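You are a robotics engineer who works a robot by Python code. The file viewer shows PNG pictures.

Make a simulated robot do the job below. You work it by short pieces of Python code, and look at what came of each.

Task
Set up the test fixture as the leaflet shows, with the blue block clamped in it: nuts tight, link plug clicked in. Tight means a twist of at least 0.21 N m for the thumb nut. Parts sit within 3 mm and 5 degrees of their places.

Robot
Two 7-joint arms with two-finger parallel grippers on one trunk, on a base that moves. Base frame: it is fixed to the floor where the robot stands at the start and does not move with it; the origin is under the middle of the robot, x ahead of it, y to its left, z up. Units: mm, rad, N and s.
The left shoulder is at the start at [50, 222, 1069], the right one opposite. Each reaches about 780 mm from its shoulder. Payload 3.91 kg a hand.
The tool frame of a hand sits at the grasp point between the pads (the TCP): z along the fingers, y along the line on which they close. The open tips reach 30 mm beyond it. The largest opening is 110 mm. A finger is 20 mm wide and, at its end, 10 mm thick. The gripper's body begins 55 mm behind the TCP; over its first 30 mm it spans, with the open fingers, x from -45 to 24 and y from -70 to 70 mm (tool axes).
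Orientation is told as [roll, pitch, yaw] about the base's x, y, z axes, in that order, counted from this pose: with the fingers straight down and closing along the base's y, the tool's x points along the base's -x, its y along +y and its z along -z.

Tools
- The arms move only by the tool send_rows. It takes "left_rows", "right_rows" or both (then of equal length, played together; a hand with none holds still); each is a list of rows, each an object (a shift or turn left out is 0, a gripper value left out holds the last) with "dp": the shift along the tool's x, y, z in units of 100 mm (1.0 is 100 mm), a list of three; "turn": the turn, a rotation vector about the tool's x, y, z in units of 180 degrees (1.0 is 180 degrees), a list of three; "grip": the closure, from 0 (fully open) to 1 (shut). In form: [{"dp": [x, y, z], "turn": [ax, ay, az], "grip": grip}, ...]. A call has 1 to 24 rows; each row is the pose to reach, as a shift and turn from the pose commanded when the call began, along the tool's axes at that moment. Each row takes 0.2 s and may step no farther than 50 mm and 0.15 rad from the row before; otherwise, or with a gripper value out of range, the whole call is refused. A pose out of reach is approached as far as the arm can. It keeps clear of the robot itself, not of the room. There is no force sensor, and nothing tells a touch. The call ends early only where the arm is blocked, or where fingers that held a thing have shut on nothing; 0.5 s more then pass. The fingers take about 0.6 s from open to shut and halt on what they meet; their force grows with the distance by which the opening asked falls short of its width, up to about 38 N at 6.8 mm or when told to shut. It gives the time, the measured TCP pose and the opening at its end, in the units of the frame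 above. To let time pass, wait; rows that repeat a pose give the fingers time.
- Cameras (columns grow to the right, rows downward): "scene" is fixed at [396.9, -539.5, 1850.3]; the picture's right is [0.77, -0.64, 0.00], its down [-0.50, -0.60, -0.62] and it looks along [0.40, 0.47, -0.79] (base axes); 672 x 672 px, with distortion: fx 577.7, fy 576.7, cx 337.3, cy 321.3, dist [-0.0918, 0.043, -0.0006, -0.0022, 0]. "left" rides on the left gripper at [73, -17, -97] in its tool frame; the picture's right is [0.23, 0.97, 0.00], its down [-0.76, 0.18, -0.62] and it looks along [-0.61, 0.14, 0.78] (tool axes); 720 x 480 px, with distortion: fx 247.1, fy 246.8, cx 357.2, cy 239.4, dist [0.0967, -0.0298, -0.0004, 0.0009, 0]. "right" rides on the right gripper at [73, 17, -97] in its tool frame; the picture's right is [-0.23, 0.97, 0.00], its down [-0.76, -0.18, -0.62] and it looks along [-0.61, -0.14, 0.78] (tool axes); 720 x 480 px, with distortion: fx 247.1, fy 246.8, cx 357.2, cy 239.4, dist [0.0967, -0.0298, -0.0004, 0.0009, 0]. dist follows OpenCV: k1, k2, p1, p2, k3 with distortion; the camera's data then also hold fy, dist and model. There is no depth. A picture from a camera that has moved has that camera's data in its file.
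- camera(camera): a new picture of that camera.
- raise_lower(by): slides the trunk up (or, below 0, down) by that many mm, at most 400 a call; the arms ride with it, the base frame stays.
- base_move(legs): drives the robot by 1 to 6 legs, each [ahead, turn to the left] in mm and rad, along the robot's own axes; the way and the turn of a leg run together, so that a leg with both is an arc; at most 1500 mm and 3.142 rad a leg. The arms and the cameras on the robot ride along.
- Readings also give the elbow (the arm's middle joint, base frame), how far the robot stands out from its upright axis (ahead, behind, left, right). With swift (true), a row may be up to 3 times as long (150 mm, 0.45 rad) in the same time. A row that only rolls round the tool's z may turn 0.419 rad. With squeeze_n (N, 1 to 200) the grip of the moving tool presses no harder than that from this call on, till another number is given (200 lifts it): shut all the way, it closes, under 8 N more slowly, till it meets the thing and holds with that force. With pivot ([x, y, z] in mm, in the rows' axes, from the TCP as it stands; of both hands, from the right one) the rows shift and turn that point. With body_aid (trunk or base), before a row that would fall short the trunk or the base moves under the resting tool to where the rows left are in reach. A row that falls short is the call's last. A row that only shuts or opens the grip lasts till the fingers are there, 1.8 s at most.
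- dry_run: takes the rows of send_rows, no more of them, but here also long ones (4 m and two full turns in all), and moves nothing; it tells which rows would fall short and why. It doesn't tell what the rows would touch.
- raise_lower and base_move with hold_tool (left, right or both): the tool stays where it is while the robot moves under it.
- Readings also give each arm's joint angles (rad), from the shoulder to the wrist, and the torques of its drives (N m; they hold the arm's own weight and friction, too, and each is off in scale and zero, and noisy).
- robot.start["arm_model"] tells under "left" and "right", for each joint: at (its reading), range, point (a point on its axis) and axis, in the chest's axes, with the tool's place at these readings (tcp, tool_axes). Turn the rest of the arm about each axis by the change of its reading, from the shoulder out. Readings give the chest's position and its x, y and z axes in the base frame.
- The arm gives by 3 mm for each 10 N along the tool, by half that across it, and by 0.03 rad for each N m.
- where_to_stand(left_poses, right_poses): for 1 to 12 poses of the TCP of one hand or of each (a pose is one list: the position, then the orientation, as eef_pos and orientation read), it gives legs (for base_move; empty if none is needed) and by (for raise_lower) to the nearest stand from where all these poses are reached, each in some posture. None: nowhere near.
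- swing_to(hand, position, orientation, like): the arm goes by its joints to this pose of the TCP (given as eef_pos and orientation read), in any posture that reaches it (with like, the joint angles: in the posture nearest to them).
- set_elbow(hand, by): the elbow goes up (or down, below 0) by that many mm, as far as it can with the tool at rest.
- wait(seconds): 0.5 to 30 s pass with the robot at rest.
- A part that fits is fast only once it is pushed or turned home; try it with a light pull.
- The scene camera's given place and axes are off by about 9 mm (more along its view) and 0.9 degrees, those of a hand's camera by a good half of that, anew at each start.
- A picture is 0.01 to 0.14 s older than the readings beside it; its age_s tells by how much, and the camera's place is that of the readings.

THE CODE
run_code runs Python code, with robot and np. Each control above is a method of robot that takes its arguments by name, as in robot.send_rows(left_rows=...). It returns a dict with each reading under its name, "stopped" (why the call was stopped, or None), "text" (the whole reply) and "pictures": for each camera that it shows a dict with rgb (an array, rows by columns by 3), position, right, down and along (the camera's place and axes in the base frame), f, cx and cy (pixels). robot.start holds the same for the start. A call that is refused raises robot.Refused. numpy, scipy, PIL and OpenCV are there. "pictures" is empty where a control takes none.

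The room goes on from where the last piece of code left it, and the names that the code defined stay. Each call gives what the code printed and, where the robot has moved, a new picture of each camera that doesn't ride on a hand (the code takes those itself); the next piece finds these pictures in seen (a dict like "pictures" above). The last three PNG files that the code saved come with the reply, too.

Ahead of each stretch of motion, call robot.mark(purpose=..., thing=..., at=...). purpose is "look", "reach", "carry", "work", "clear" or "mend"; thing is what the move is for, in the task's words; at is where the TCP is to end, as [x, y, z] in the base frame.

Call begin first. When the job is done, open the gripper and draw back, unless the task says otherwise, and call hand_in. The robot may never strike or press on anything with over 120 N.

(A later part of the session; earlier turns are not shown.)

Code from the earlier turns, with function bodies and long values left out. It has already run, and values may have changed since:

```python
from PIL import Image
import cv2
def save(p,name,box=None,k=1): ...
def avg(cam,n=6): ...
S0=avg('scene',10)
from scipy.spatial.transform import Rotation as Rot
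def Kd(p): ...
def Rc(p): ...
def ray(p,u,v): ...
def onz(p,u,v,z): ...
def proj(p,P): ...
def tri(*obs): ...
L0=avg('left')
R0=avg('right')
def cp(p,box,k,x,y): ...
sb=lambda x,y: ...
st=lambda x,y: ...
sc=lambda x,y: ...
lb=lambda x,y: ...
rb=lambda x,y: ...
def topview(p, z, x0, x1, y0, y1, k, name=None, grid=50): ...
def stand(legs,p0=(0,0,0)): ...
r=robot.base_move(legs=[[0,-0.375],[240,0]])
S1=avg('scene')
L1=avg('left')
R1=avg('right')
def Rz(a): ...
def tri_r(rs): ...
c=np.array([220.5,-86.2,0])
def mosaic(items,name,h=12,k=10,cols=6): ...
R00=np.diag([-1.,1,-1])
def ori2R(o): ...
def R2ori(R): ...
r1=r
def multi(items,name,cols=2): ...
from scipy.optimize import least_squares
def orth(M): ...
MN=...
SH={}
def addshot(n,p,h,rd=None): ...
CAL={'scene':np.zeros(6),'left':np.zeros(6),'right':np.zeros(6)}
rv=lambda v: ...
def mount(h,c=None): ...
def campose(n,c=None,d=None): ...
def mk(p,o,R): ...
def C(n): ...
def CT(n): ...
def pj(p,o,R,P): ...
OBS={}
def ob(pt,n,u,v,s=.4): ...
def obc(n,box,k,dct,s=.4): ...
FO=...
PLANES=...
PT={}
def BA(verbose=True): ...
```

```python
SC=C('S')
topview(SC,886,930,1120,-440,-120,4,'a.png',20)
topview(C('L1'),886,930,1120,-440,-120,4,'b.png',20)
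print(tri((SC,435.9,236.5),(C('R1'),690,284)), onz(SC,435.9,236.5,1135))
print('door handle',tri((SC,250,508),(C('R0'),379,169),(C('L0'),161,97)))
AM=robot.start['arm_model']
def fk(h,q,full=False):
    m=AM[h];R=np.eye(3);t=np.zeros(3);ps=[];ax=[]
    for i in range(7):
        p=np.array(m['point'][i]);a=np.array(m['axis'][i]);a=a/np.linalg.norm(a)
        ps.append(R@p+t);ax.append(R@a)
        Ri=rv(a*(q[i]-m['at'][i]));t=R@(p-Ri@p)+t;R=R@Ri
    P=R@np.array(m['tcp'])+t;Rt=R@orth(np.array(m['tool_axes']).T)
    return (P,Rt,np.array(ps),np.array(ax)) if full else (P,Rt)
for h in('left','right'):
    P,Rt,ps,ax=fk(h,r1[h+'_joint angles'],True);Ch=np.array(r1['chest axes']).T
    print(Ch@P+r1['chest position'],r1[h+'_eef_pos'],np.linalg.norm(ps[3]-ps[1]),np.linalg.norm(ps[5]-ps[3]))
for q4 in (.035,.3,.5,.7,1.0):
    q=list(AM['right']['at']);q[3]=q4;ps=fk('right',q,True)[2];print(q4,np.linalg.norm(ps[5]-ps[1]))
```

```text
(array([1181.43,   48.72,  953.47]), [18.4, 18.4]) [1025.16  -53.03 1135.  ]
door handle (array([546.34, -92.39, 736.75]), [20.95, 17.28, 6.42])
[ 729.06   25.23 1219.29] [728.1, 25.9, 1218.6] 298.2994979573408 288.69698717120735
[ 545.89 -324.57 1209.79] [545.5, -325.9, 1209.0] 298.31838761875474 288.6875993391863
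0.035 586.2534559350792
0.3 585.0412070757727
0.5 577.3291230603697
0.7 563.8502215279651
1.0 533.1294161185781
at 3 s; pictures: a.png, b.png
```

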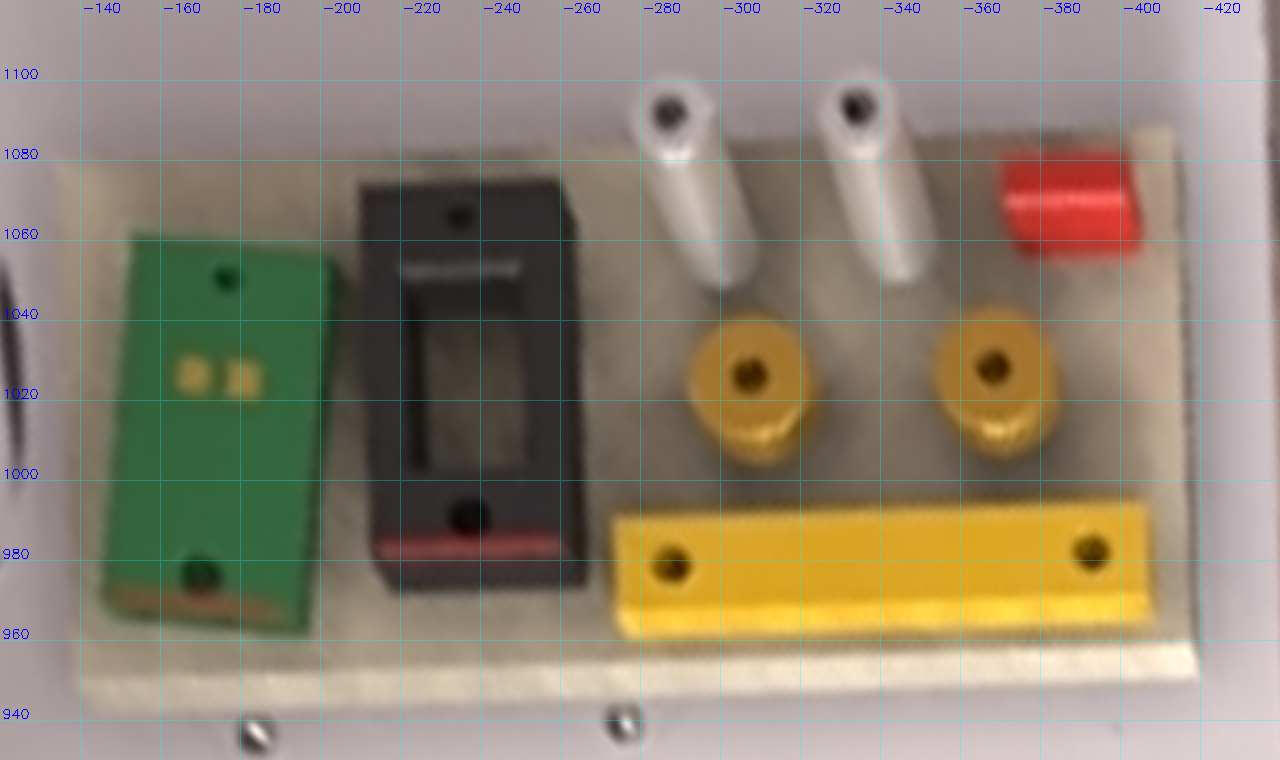

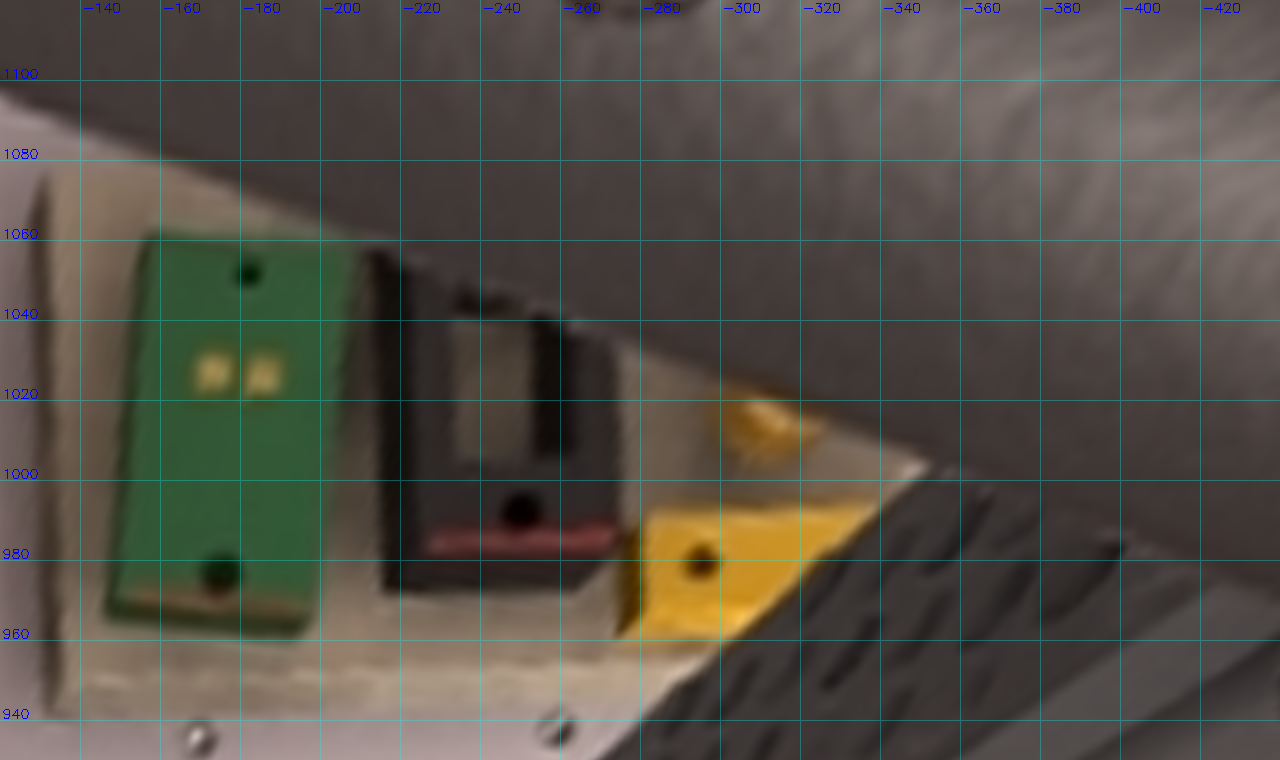

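```python
robot.mark(purpose='reach',thing='blue block',at=[728,26,1219])
r=robot.raise_lower(by=90,hold_tool='both');print(r['text'])
S2=avg('scene');save(S2,'a.png',(0,420,320,672),4)
```

```text
time: 5.2
left_eef_pos: [728.1, 26.0, 1218.2]
left_orientation: [-0.001, -0.001, -0.376]
left_grip_width: 109.7
left_joint angles: [-0.513, 2.41, 0.808, 1.466, 2.271, -1.721, 0.49]
left_joint torques: [8.96, 4.47, 4.48, -3.72, 0.04, -0.23, 0.02]
left_elbow: [532.2, 229.6, 1353.7]
right_eef_pos: [545.7, -326.0, 1208.9]
right_orientation: [-0.001, -0.001, -0.378]
right_grip_width: 110.1
right_joint angles: [2.222, 0.513, -1.618, 1.616, -0.983, 1.806, -1.977]
right_joint torques: [10.63, -0.83, 5.38, -3.43, 0.07, 0.05, -0.09]
right_elbow: [339.2, -509.4, 1318.1]
trunk travel left (down, up): [-401.0, 81.0]
robot x, y, heading: [217.8, -85.0, -0.375]
stands out: [478.0, 293.0, 484.0, 412.0]
chest position: [219.6, -86.0, 1157.9]
chest axes: [[0.9305, -0.3664, 0.0], [0.3664, 0.9305, 0.0], [0.0, 0.0, 1.0]]
at 5 s; pictures: scene, a.png
```

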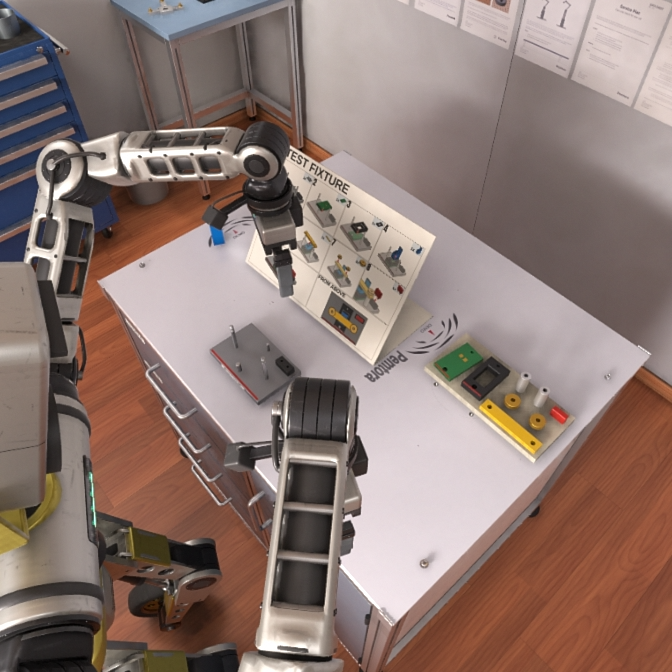

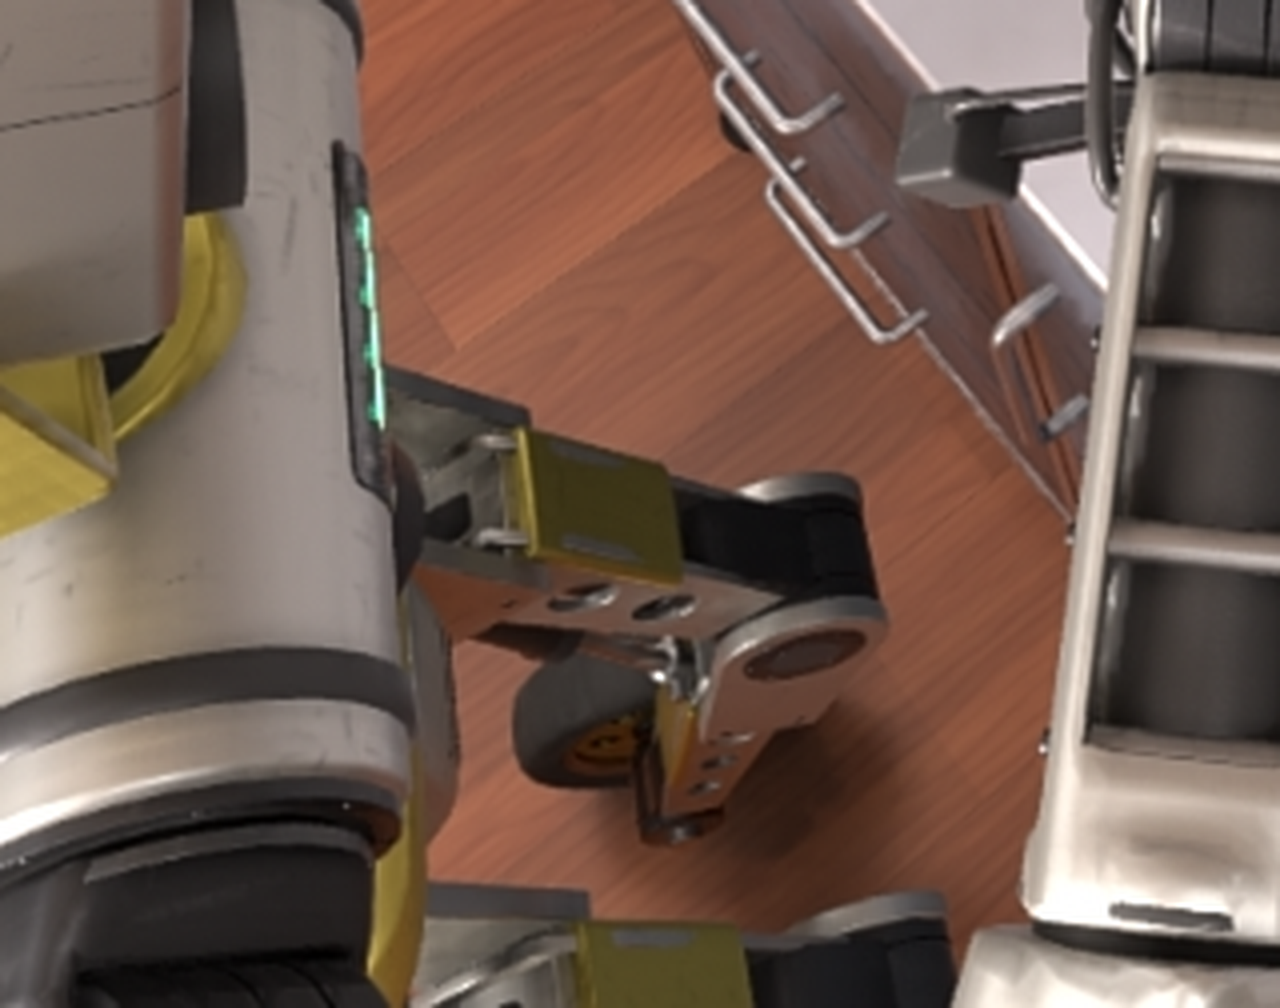

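```python
for z in (330,380,430): print(z,[ (Rz(.375)@(onz(SC,u,v,z)-c))[:2] for u,v in((215,540),(221.5,577),(236.5,644))])
print('cab bottom',[onz(SC,u,v,z) for z in (80,120) for u,v in ((250,526),(266,547),(325,620),(355,662))])
print('cab bottom L0',[onz(C('L0'),u,v,z) for z in (80,120) for u,v in ((270,77),(180,54))])
print('door handle base',[onz(SC,263.5,493,z) for z in (700,750)],[onz(SC,250,503,z) for z in (700,750)])
print(tri((SC,250,504),(C('L0'),158,89)),tri((SC,263.5,493),(C('L0'),164,107)),tri((SC,270,521),(C('L0'),203,94)))
```

```text
330 [array([169.64, 208.87]), array([167.12, 110.47]), array([170.02, -53.76])]
380 [array([174.72, 190.14]), array([172.29,  94.97]), array([175.09, -63.86])]
430 [array([179.81, 171.41]), array([177.45,  79.48]), array([180.16, -73.96])]
cab bottom [array([573.65, 110.93,  80.  ]), array([574.28,  26.36,  80.  ]), array([ 582.53, -248.93,   80.  ]), array([ 577.99, -385.08,   80.  ]), array([569.51,  96.21, 120.  ]), array([570.12,  13.55, 120.  ]), array([ 578.19, -255.53,  120.  ]), array([ 573.74, -388.61,  120.  ])]
cab bottom L0 [array([574.18, -53.68,  80.  ]), array([ 586.15, -387.74,   80.  ]), array([567.32, -43.03, 120.  ]), array([ 578.9 , -366.27,  120.  ])]
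door handle base [array([571.11, -77.04, 700.  ]), array([563.25, -97.19, 750.  ])] [array([536.93, -77.19, 700.  ]), array([530.55, -97.32, 750.  ])]
(array([534.46, -91.16, 732.08]), [2.83, 2.83]) (array([567.68, -89.02, 730.69]), [1.4, 1.4]) (array([566.82, -87.78, 569.7 ]), [2.43, 2.43])
at 5 s; pictures: none, as the robot has not moved
```

```python
from scipy.spatial.transform import Slerp
ST={'r':r}
def brief(r,h):
    print('t',r['time'],'stop',r['stopped'],h,r[h+'_eef_pos'],r[h+'_orientation'],'w',r[h+'_grip_width'],'\n  q',r[h+'_joint angles'],'tq',r[h+'_joint torques'],'elb',r[h+'_elbow'],'chest',r['chest position'])
def pose(h): r=ST['r'];return np.array(r[h+'_eef_pos']),ori2R(r[h+'_orientation'])
def Ryaw(deg,tilt=(0,0,0)): return rv(np.radians(tilt))@Rz(np.radians(deg))@R00
def row(p0,R0,p,R,g=None):
    d=dict(dp=(R0.T@(p-p0)/100).tolist(),turn=(Rot.from_matrix(R0.T@R).as_rotvec()/np.pi).tolist())
    if g is not None:d['grip']=float(g)
    return d
G=lambda w:float(np.clip(1-w/110,0,1))
def plan(h,wps,R1=None,w=None,vmax=45,wmax=.135,rspan=(0,1),rad=60,gspan=(0,.7),nmin=2,turn=None):
    p0,R0=pose(h);R1=R0 if R1 is None else R1
    W=[p0]+[np.array(x,float) for x in wps];pts=[W[0]]
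    for i in range(1,len(W)-1):
        a=W[i-1]-W[i];b=W[i+1]-W[i];la=np.linalg.norm(a);lb_=np.linalg.norm(b)
        A=W[i]+a/la*min(rad,la*.5);B=W[i]+b/lb_*min(rad,lb_*.5)
        pts+=[(1-t)**2*A+2*t*(1-t)*W[i]+t*t*B for t in np.linspace(0,1,12)]
    pts=np.array(pts+[W[-1]]);s=np.r_[0,np.cumsum(np.linalg.norm(np.diff(pts,axis=0),axis=1)+1e-9)];s/=s[-1]
    if turn is None: dv=Rot.from_matrix(R1@R0.T).as_rotvec();Rf=lambda f:rv(dv*f)@R0
    else: tz=np.radians(turn);dv=Rot.from_matrix(R1@(Rz(tz)@R0).T).as_rotvec();Rf=lambda f:rv(dv*f)@Rz(tz*f)@R0
    for n in range(nmin,60):
        v=np.minimum(1,np.minimum(np.arange(n)+1,n-np.arange(n))/2.6);u=np.cumsum(v)/v.sum()
        P=np.array([np.interp(u,s,pts[:,k]) for k in range(3)]).T
        f=np.clip((u-rspan[0])/(rspan[1]-rspan[0]),0,1);Rs=[Rf(x) for x in f]
        if np.linalg.norm(np.diff(np.vstack([p0,P]),axis=0),axis=1).max()<=vmax and max(Rot.from_matrix(a.T@b).magnitude() for a,b in zip([R0]+Rs,Rs))<=wmax:break
    return [row(p0,R0,P[i],Rs[i],None if w is None or u[i]<gspan[0] else G(w)) for i in range(n)]
def send(h,rows,quiet=False,**k):
    r=robot.send_rows(**{h+'_rows':rows},**k);ST['r']=r
    if not quiet or r['stopped']: brief(r,h)
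    return r
def dry(h,rows): print(len(rows),robot.dry_run(**{h+'_rows':rows})['text'])
def shot(n,h,k=4):
    p=avg(h,k);addshot(n,p,h,ST['r']);return p
robot.mark(purpose='reach',thing='blue block',at=[829,453,1040])
r=robot.base_move(legs=[[0,-0.14],[81,0]]);ST['r']=r;brief(r,'left');print(r['robot x, y, heading'])
shot('L2','left');shot('R2','right');save(SH['L2']['p'],'l.png',k=1.5);save(SH['R2']['p'],'r.png',k=1.5)
rows=plan('left',[[790,330,1110],[829,453,1040]],Ryaw(-111.4),w=60);dry('left',rows)
```

```text
t 11.1 stop stopped in leg 2: the robot was blocked; the commanded pose is now the measured one left [777.5, -65.4, 1218.4] [-0.001, 0.001, -0.511] w 109.7 
  q [-0.513, 2.412, 0.808, 1.461, 2.272, -1.723, 0.489] tq [8.52, 4.41, 4.29, -3.81, -0.01, -0.13, 0.03] elb [610.5, 163.1, 1349.8] chest [256.7, -108.3, 1158.3]
[256.4, -110.3, -0.502]
15 every row is in reach
at 11 s; pictures: scene, l.png, r.png
```

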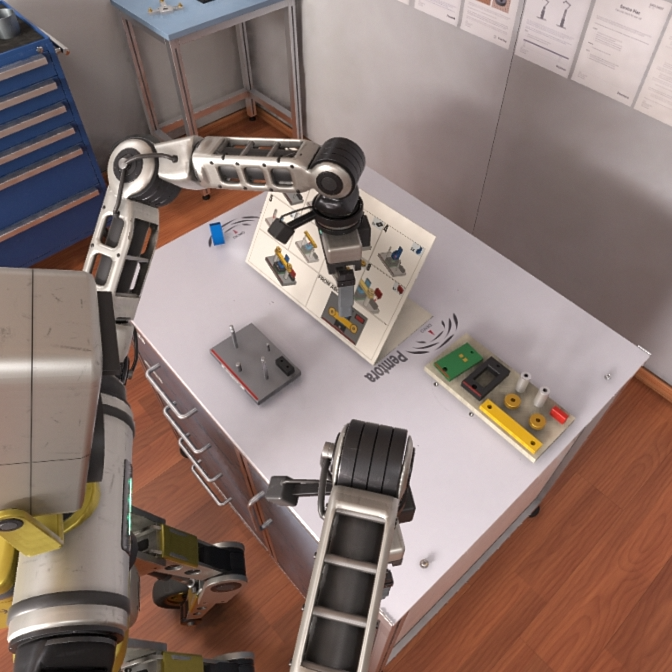

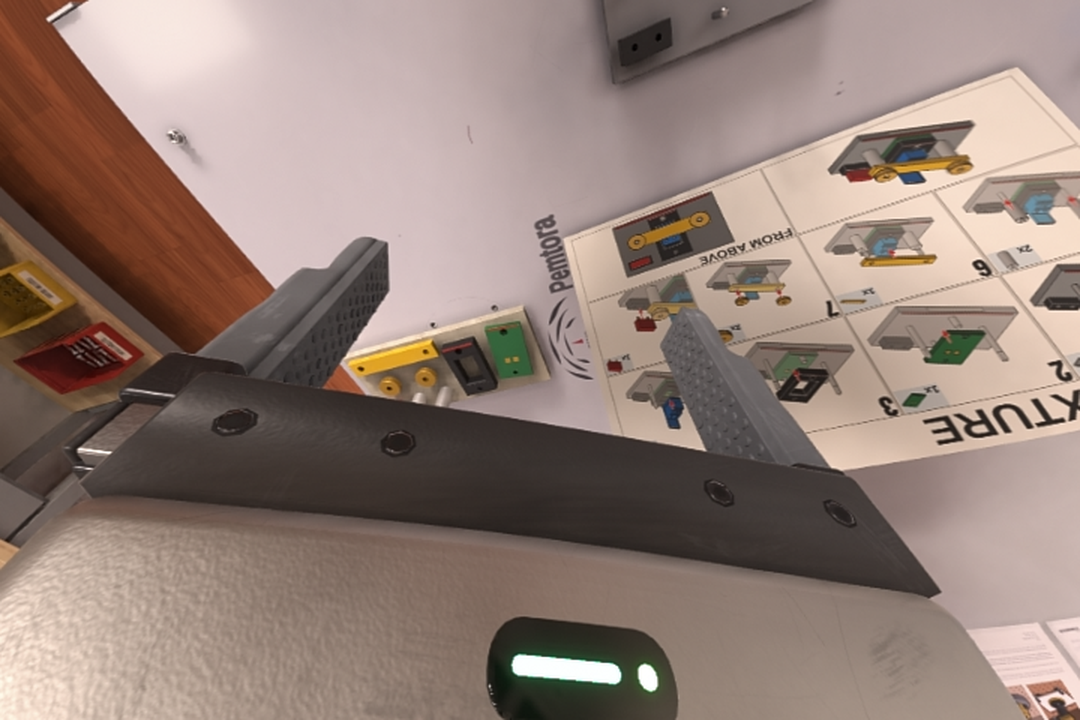

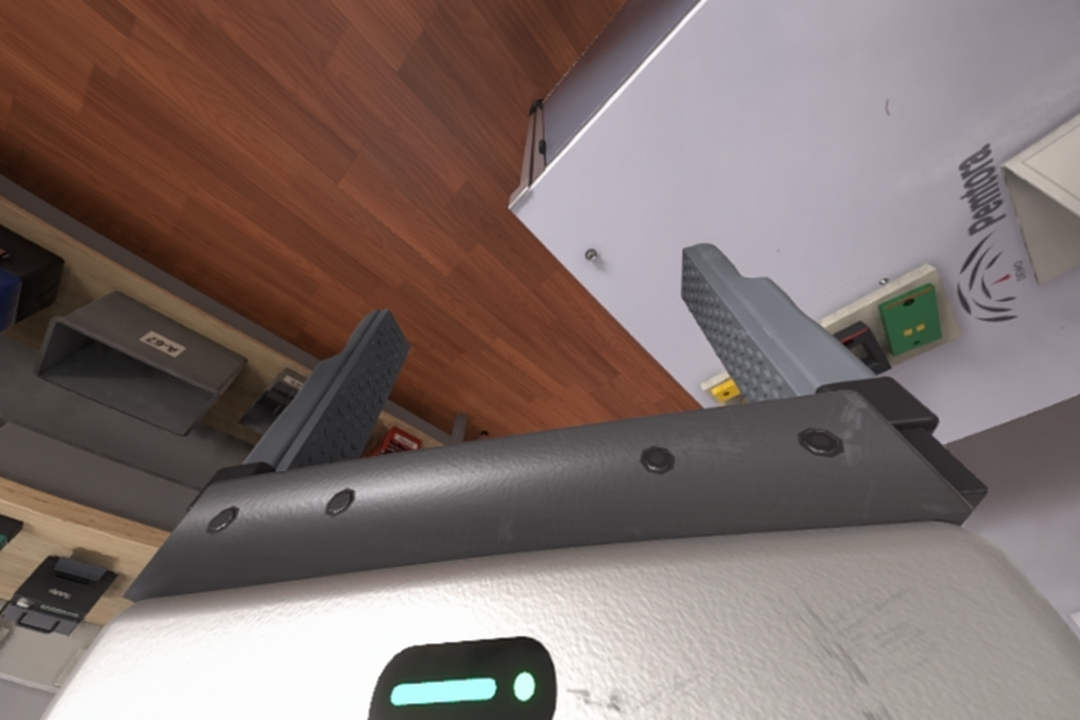

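```python
S3=avg('scene')
g=lambda p,b:cv2.cvtColor(p['rgb'][b[1]:b[3],b[0]:b[2]],cv2.COLOR_RGB2GRAY).astype(np.float32)
for b in ((415,325,585,470),(200,315,310,410),(190,205,245,260)):
    a_,b_=g(S0,b),g(S3,b);M=np.eye(2,3,dtype=np.float32);print(cv2.findTransformECC(a_,b_,M,cv2.MOTION_TRANSLATION)[1][:,2])
p=C('L2')
A=np.array([844.5,359,872.]);B=PT['lfR'];T=PT['lfTL']
U,V=np.meshgrid(np.linspace(0,1,1800),np.linspace(1,0,1280));P=A+U[...,None]*(B-A)+V[...,None]*(T-A)
uv=pj(p,p['position'],Rc(p),P).astype(np.float32)
Image.fromarray(cv2.remap(p['rgb'],uv[...,0],uv[...,1],cv2.INTER_LANCZOS4)).save('a.png')
dry('left',plan('left',[[790,330,1110],[829,453,1040],[829,453,940]],Ryaw(-111.4),w=60))
```

```text
[ 0.06 -0.08]
[ 1.26 -0.39]
[ 0.17 -0.1 ]
17 every row is in reach
at 11 s; pictures: scene, a.png
```

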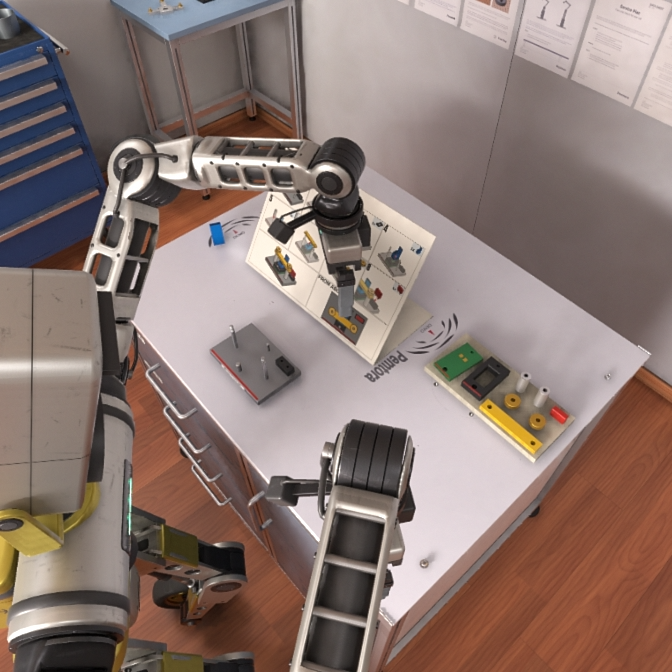

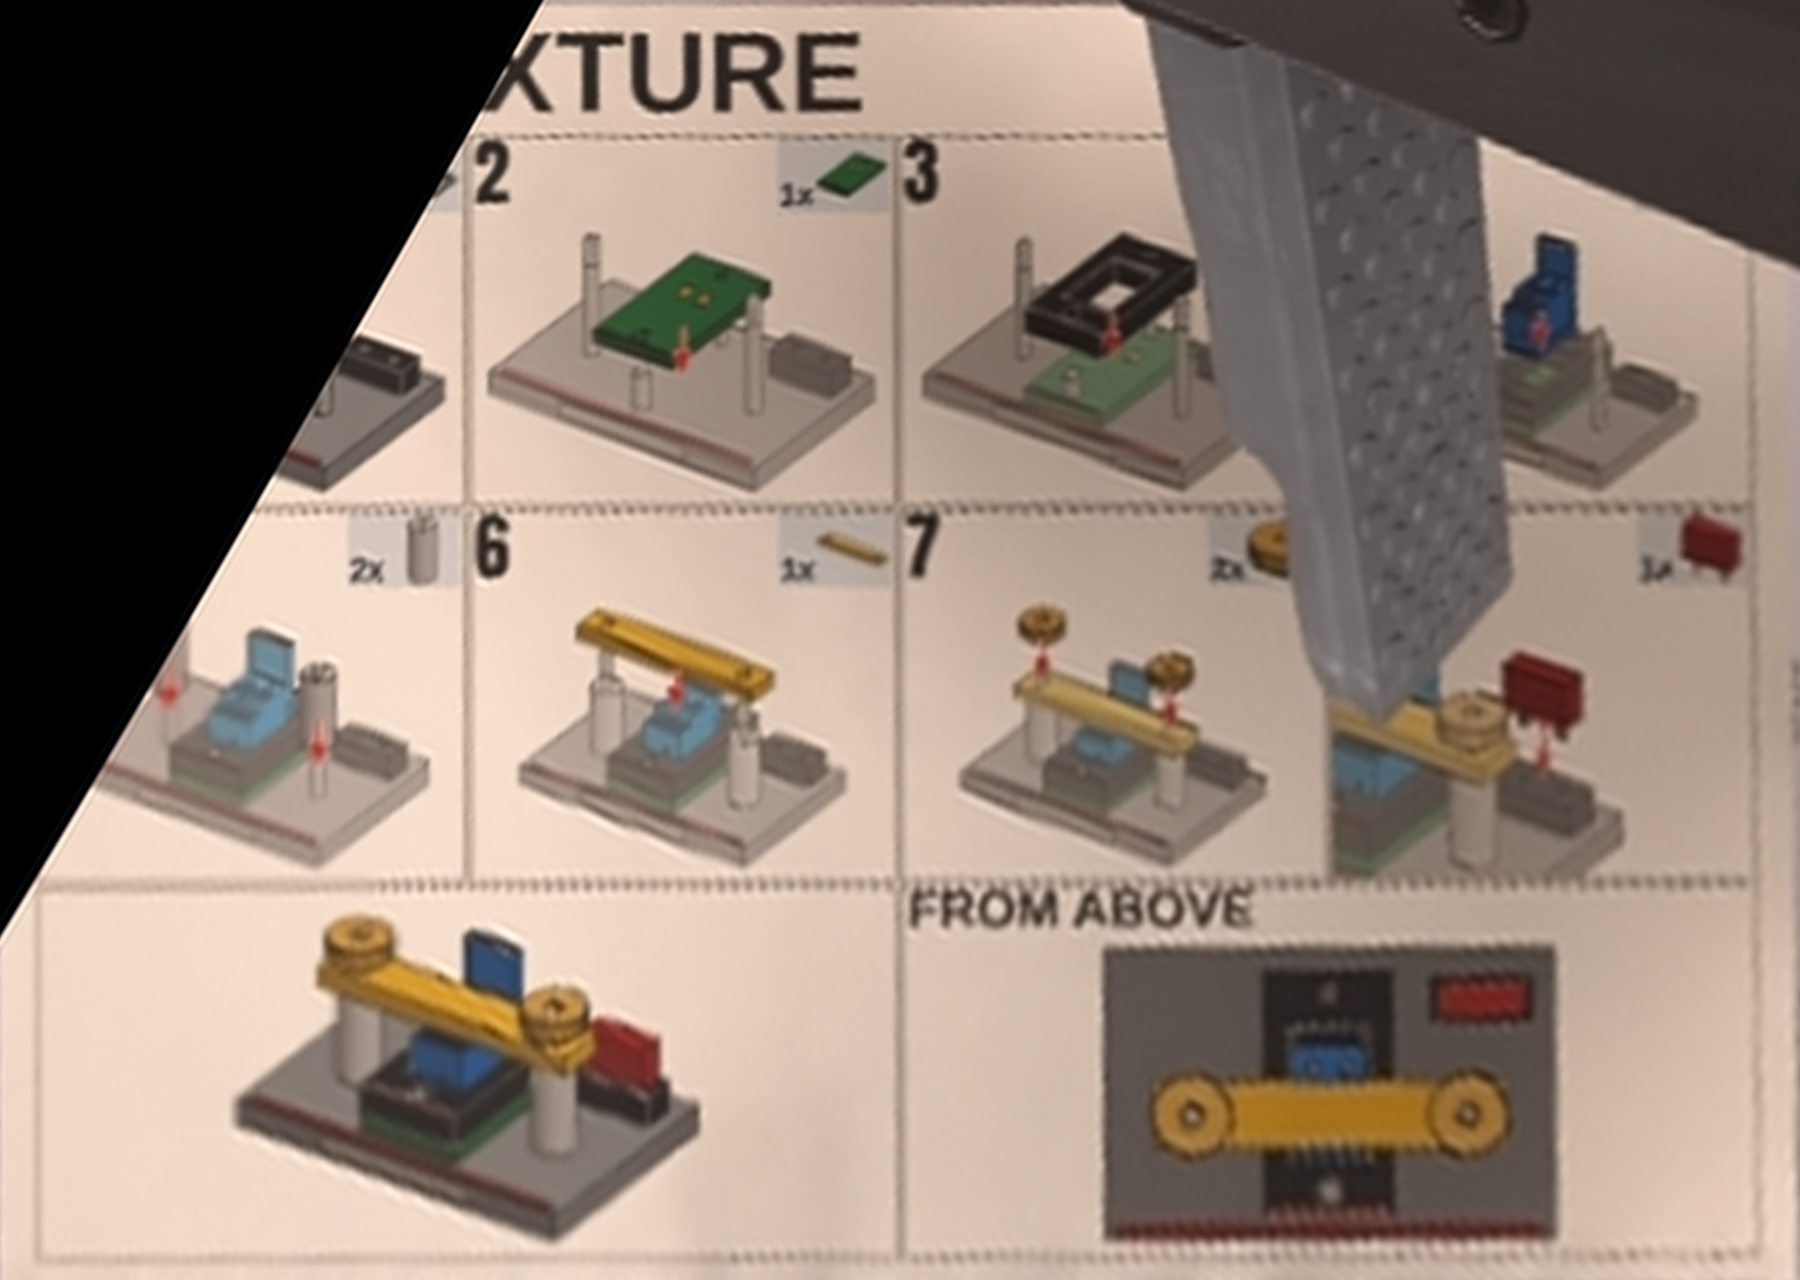

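```python
robot.mark(purpose='reach',thing='blue block',at=[829,453,1000])
send('left',plan('left',[[803,215,1110]],Ryaw(-75),w=70));shot('L3','left')
send('left',plan('left',[[829,453,1030],[829,453,1000]],Ryaw(-111.4),w=60));shot('L4','left')
save(SH['L3']['p'],'a.png',k=1.5);save(SH['L4']['p'],'b.png',k=1.5)
```

```text
t 13.7 stop None left [800.5, 216.0, 1111.2] [-0.002, -0.002, -1.304] w 70.1 
  q [0.572, 1.682, -0.197, 1.555, 1.67, -1.946, -0.834] tq [3.59, 10.28, 5.57, -0.34, 0.01, -0.02, 0.11] elb [551.4, 319.2, 1193.9] chest [256.2, -108.0, 1158.4]
t 15.9 stop None left [829.9, 454.4, 999.9] [-0.002, 0.006, -1.947] w 60.1 
  q [0.827, 1.438, -0.243, 0.527, 1.002, -1.77, -2.473] tq [3.44, 10.84, 2.69, 2.94, -0.02, 0.02, 0.07] elb [592.6, 297.5, 1140.9] chest [256.5, -108.1, 1158.5]
at 16 s; pictures: scene, a.png, b.png
```

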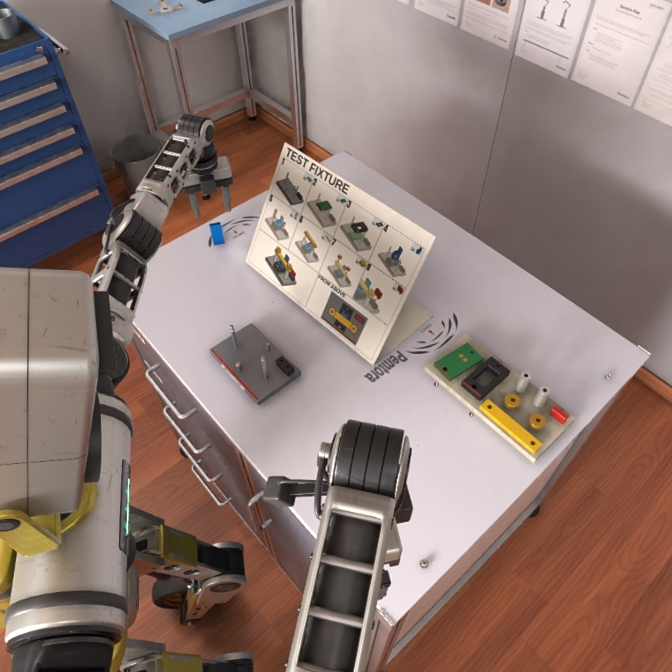

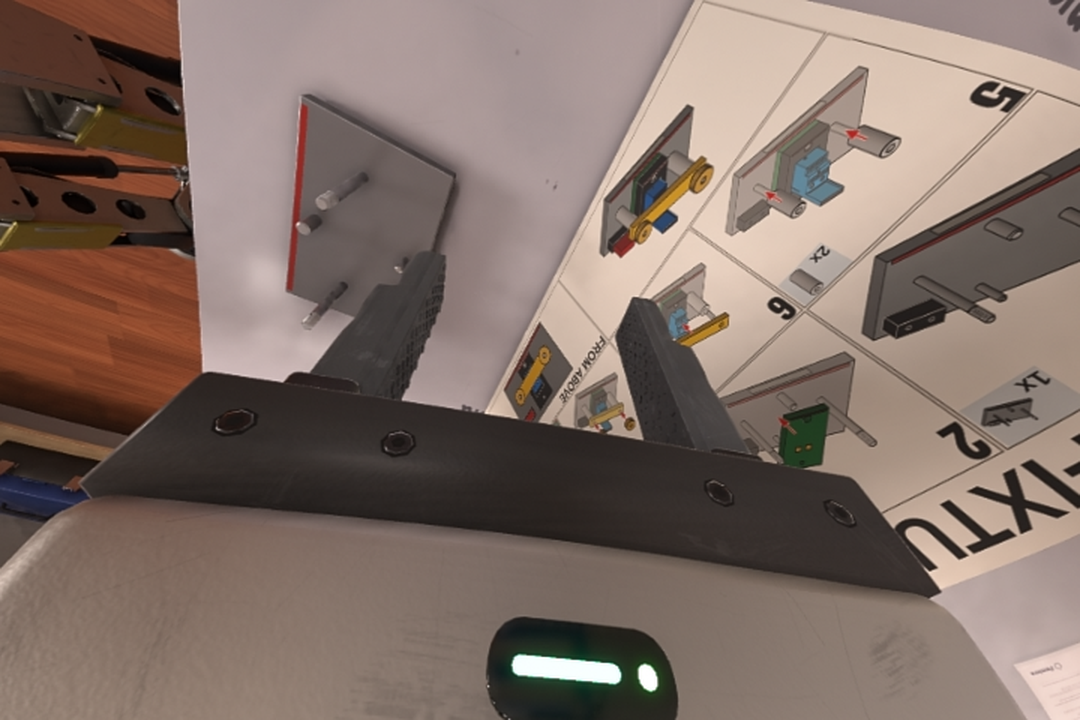

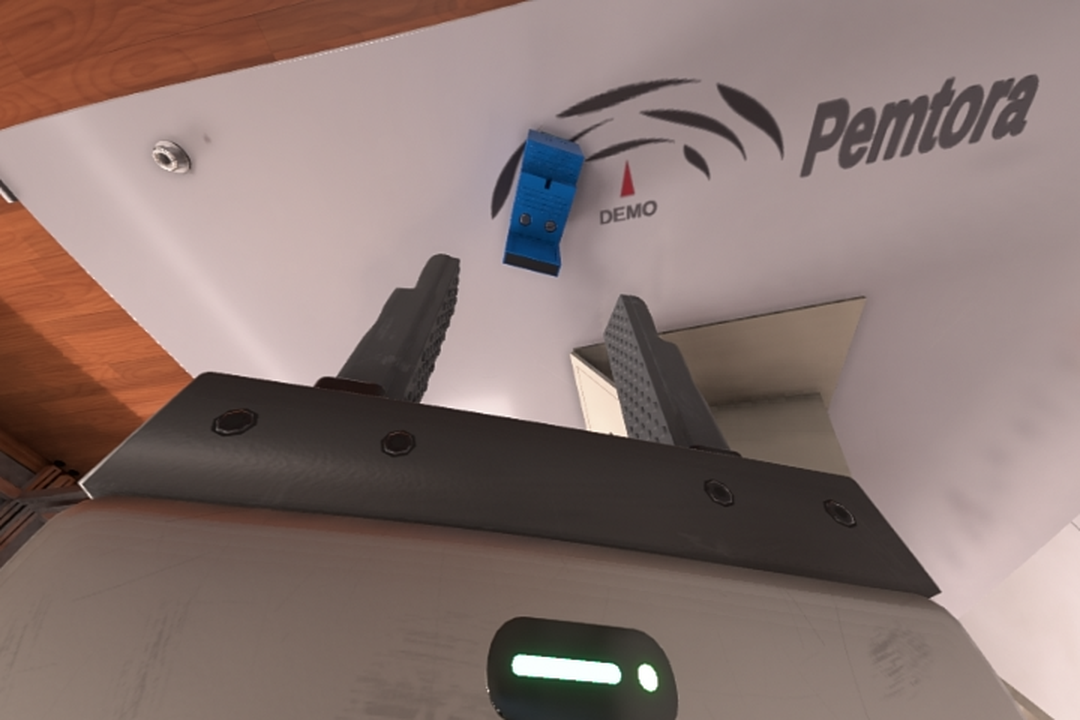

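```python
def view(n,box,k,name,pts=None,gam=1,cam=None,lines=None):
    p=cam or C(n)
    im=Image.fromarray(p['rgb']).crop(box);im=np.array(im.resize((int(im.width*k),int(im.height*k)),Image.LANCZOS))
    if gam!=1: im=(255*(im/255.)**gam).astype(np.uint8)
    T=lambda X:(pj(p,p['position'],Rc(p),X)+.5-box[:2])*k
    for nm,X in (pts or {}).items():
        u,v=T(X)
        if 0<u<im.shape[1] and 0<v<im.shape[0]: cv2.circle(im,(int(u),int(v)),2,(0,255,0),-1);cv2.putText(im,nm,(int(u)+12,int(v)-8),0,.45,(0,255,0),1)
    for ln in lines or []:
        col=(0,255,0)
        if isinstance(ln,tuple): ln,col=ln
        cv2.polylines(im,[(T(np.array(ln))*16-8).astype(np.int32)],False,col,1,cv2.LINE_AA,4)
    if name: Image.fromarray(im).save(name)
    return im
view('L4',(320,75,450,195),9,'a.png',PT,.7)
view('L3',(180,50,320,230),7,'b.png',PT,.8)
it=[]
for n,ps in (('L2',['hL','hR','pBR','p2t','scratch','lfR','tri2','ts1','ts2','corR','scrB','lfL']),('R2',['scratch','lfR','tri2','ts1','corR','scrB']),('L4',['scrA','lfL','tri'])):
    for q in ps: u,v=proj(C(n),PT[q]);it.append((q+' '+n,SH[n]['p'],u,v))
mosaic(it,'c.png')
```

```text
at 16 s; pictures: a.png, b.png, c.png
```

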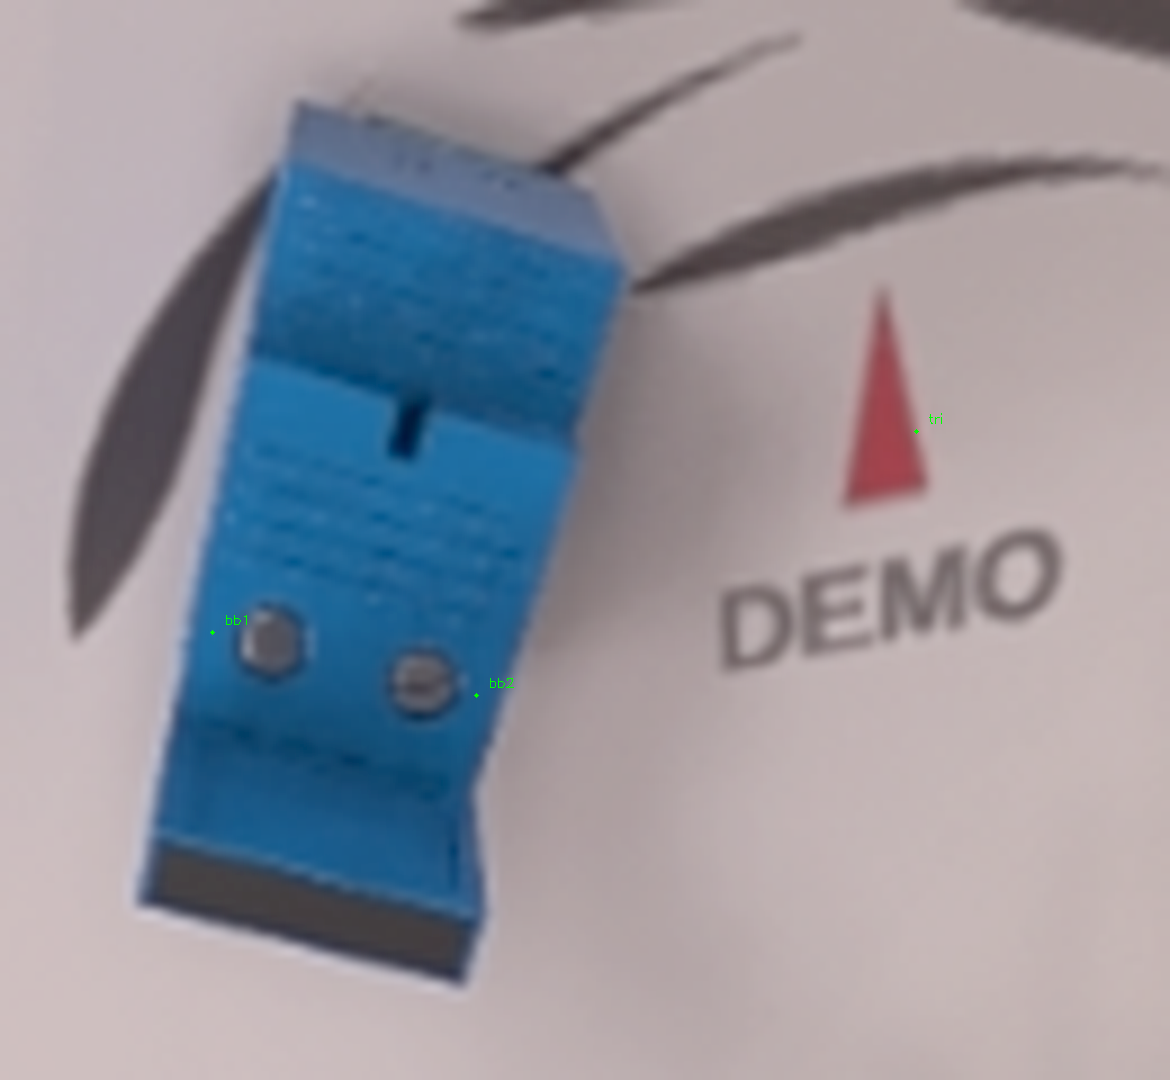

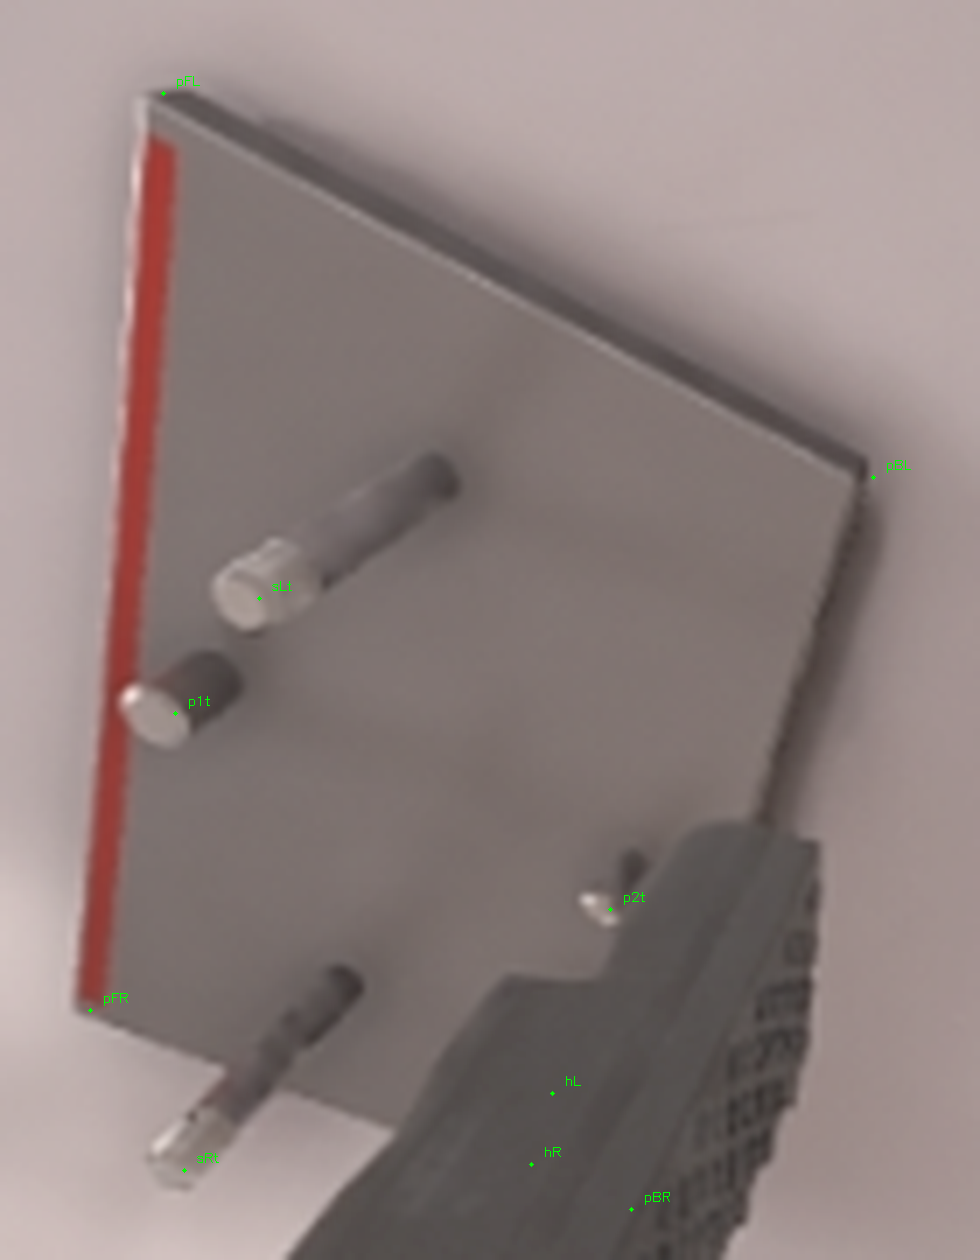

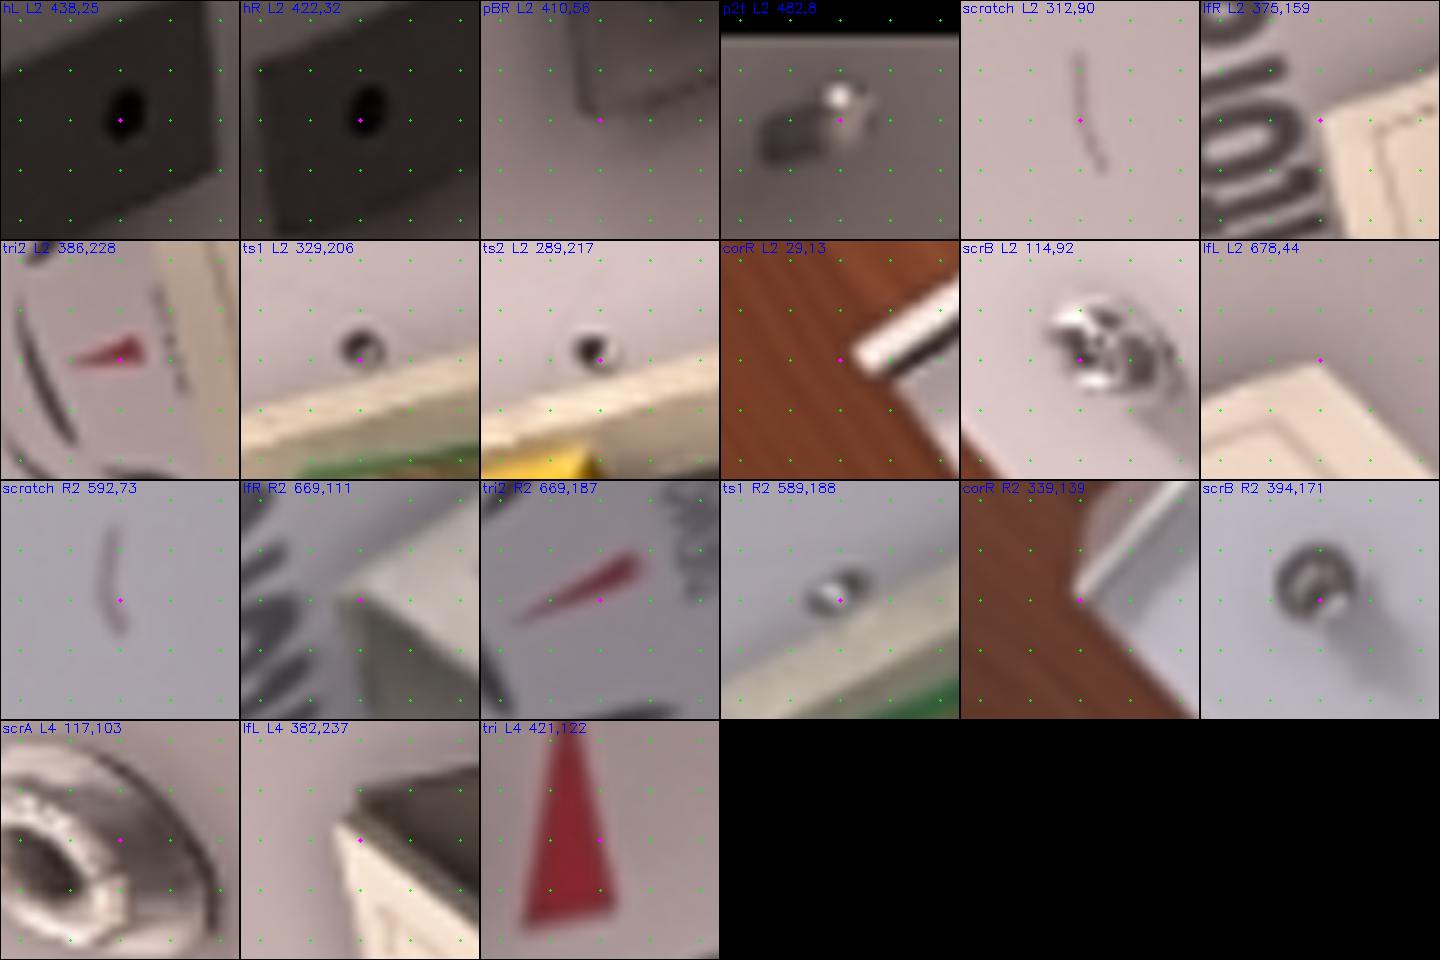

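```python
obc('L3',(180,50),7,dict(pFL=(141,95),pBL=(861,483),pFR=(74,1008),sLt=(240,596),p1t=(157,716),p2t=(602,908),sRt=(168,1168)))
obc('L4',(320,75),9,dict(tri=(885,425),bt1=(139,906),bt2=(466,985),bi1=(157,835),bi2=(485,912),leaf=(74,642)))
obc('S',(190,205),14,dict(bi1=(269,265),bi2=(419,235),leaf=(280,594)),.5)
obc('L1',(600,80),8,dict(bt1=(715,310),bt2=(562,468),leaf=(420,160)),.5)
for a in [('hL','L2',438.5,24.3),('hR','L2',422.7,31.1),('pBR','L2',408.5,55.8),('p2t','L2',483,7.4),('scratch','L2',312.2,89.7,.7),('lfR','L2',374.8,158.3),('tri2','L2',385.8,227.4),('ts1','L2',329.3,204.9),('ts2','L2',288.7,216.2),('corR','L2',30,12.3,.7),('scrB','L2',114,91.4,.7),('lfL','L2',678.2,44),
 ('scratch','R2',590.8,71.5,.7),('lfR','R2',667.5,110,.6),('tri2','R2',668.2,185.3),('ts1','R2',588.7,187.2),('corR','R2',338.2,138.6),('scrB','R2',393.8,170.4),('lfL','L4',379.2,234.8)]: ob(*a)
BA()
for k in PT: print(k,PT[k])
zt=PT['tri'][2];l4=lambda x,y:cp(C('L4'),(320,75),9,x,y)
f1=onz(*l4(299,100),zt);f2=onz(*l4(590,188),zt);print('front bottom',f1,f2,np.linalg.norm(f1-f2))
for nm,a,b in (('step1',(287,162),(625,265)),('step2',(250,352),(580,452)),('finroot',(180,705),(478,780)),('top',(139,906),(466,985))):
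    for z in np.arange(870,970,.5):
        A,B=onz(*l4(*a),z),onz(*l4(*b),z)
        if np.linalg.norm(A-B)<np.linalg.norm(f1-f2): print(nm,A,B,np.degrees(np.arctan2(*(B-A)[1::-1])));break
```

```text
rms 0.5084422300740621
scene [ -5.44  -1.01   0.52 -15.18   6.87   1.07]
left [-3.88  1.72 -0.55 -6.78  6.24  3.76]
right [-2.53  1.12  0.71 -0.34 -0.33  9.53]
pFL [633.03 179.41 883.76]
pBL [742.44 183.19 883.75]
pFR [638.87  10.89 883.72]
pBR [747.46  14.32 883.75]
sLt [680.03 148.97 954.88]
sRt [683.88  44.7  954.85]
p1t [653.55  96.   905.24]
p2t [727.2   98.58 905.71]
hL [726.76  49.8  900.75]
hR [727.39  30.67 900.75]
scrB [ 674.97 -414.43  874.82]
scratch [ 747.   -131.17  869.24]
lfR [873.54 -63.29 873.31]
tri [881.87 464.89 869.24]
tri2 [1030.53  -75.72  869.26]
ts1 [ 942.86 -176.43  869.5 ]
ts2 [ 946.67 -269.88  868.05]
scrA [643.87 509.11 872.41]
lfTL [ 988.58  367.31 1135.83]
corR [ 569.89 -451.36  869.26]
corL [537.46 535.22 869.26]
bb1 [813.61 457.24 869.26]
bb2 [838.91 447.32 869.25]
lfL [839.44 355.64 875.23]
bt1 [813.76 456.34 934.24]
bt2 [838.12 446.12 934.08]
bi1 [816.45 461.96 935.12]
bi2 [840.27 452.26 934.86]
leaf [802.53 457.37 869.52]
front bottom [831.69 498.13 869.24] [856.   488.01 869.24] 26.33482371776849
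step1 [831.66 498.66 905.5 ] [855.87 488.41 905.5 ] -22.964543366082992
step2 [827.19 487.92 910.5 ] [851.3 477.4 910.5] -23.57653851700648
finroot [816.52 462.19 907.5 ] [840.83 452.21 907.5 ] -22.33117830776506
top [813.87 456.43 934.5 ] [838.16 446.31 934.5 ] -22.6186892838825
at 16 s; pictures: none, as the robot has not moved
```

```python
robot.mark(purpose='reach',thing='blue block',at=[828.5,457.3,926])
rows=plan('left',[[828.5,457.3,926]],Ryaw(-112.6),vmax=25);dry('left',rows)
send('left',rows);shot('L5','left')
view('L5',(260,110,480,330),5,'a.png',dict(PT,f1=f1,f2=f2),.7);
```

```text
4 every row is in reach
t 17.0 stop None left [828.9, 455.8, 927.9] [0.005, -0.008, -1.967] w 60.1 
  q [0.494, 1.396, -0.161, 0.475, 1.208, -1.588, -2.498] tq [3.07, 14.63, 2.53, 2.25, 0.02, -0.04, 0.12] elb [589.5, 297.2, 1121.3] chest [256.4, -108.0, 1158.5]
at 17 s; pictures: scene, a.png
```

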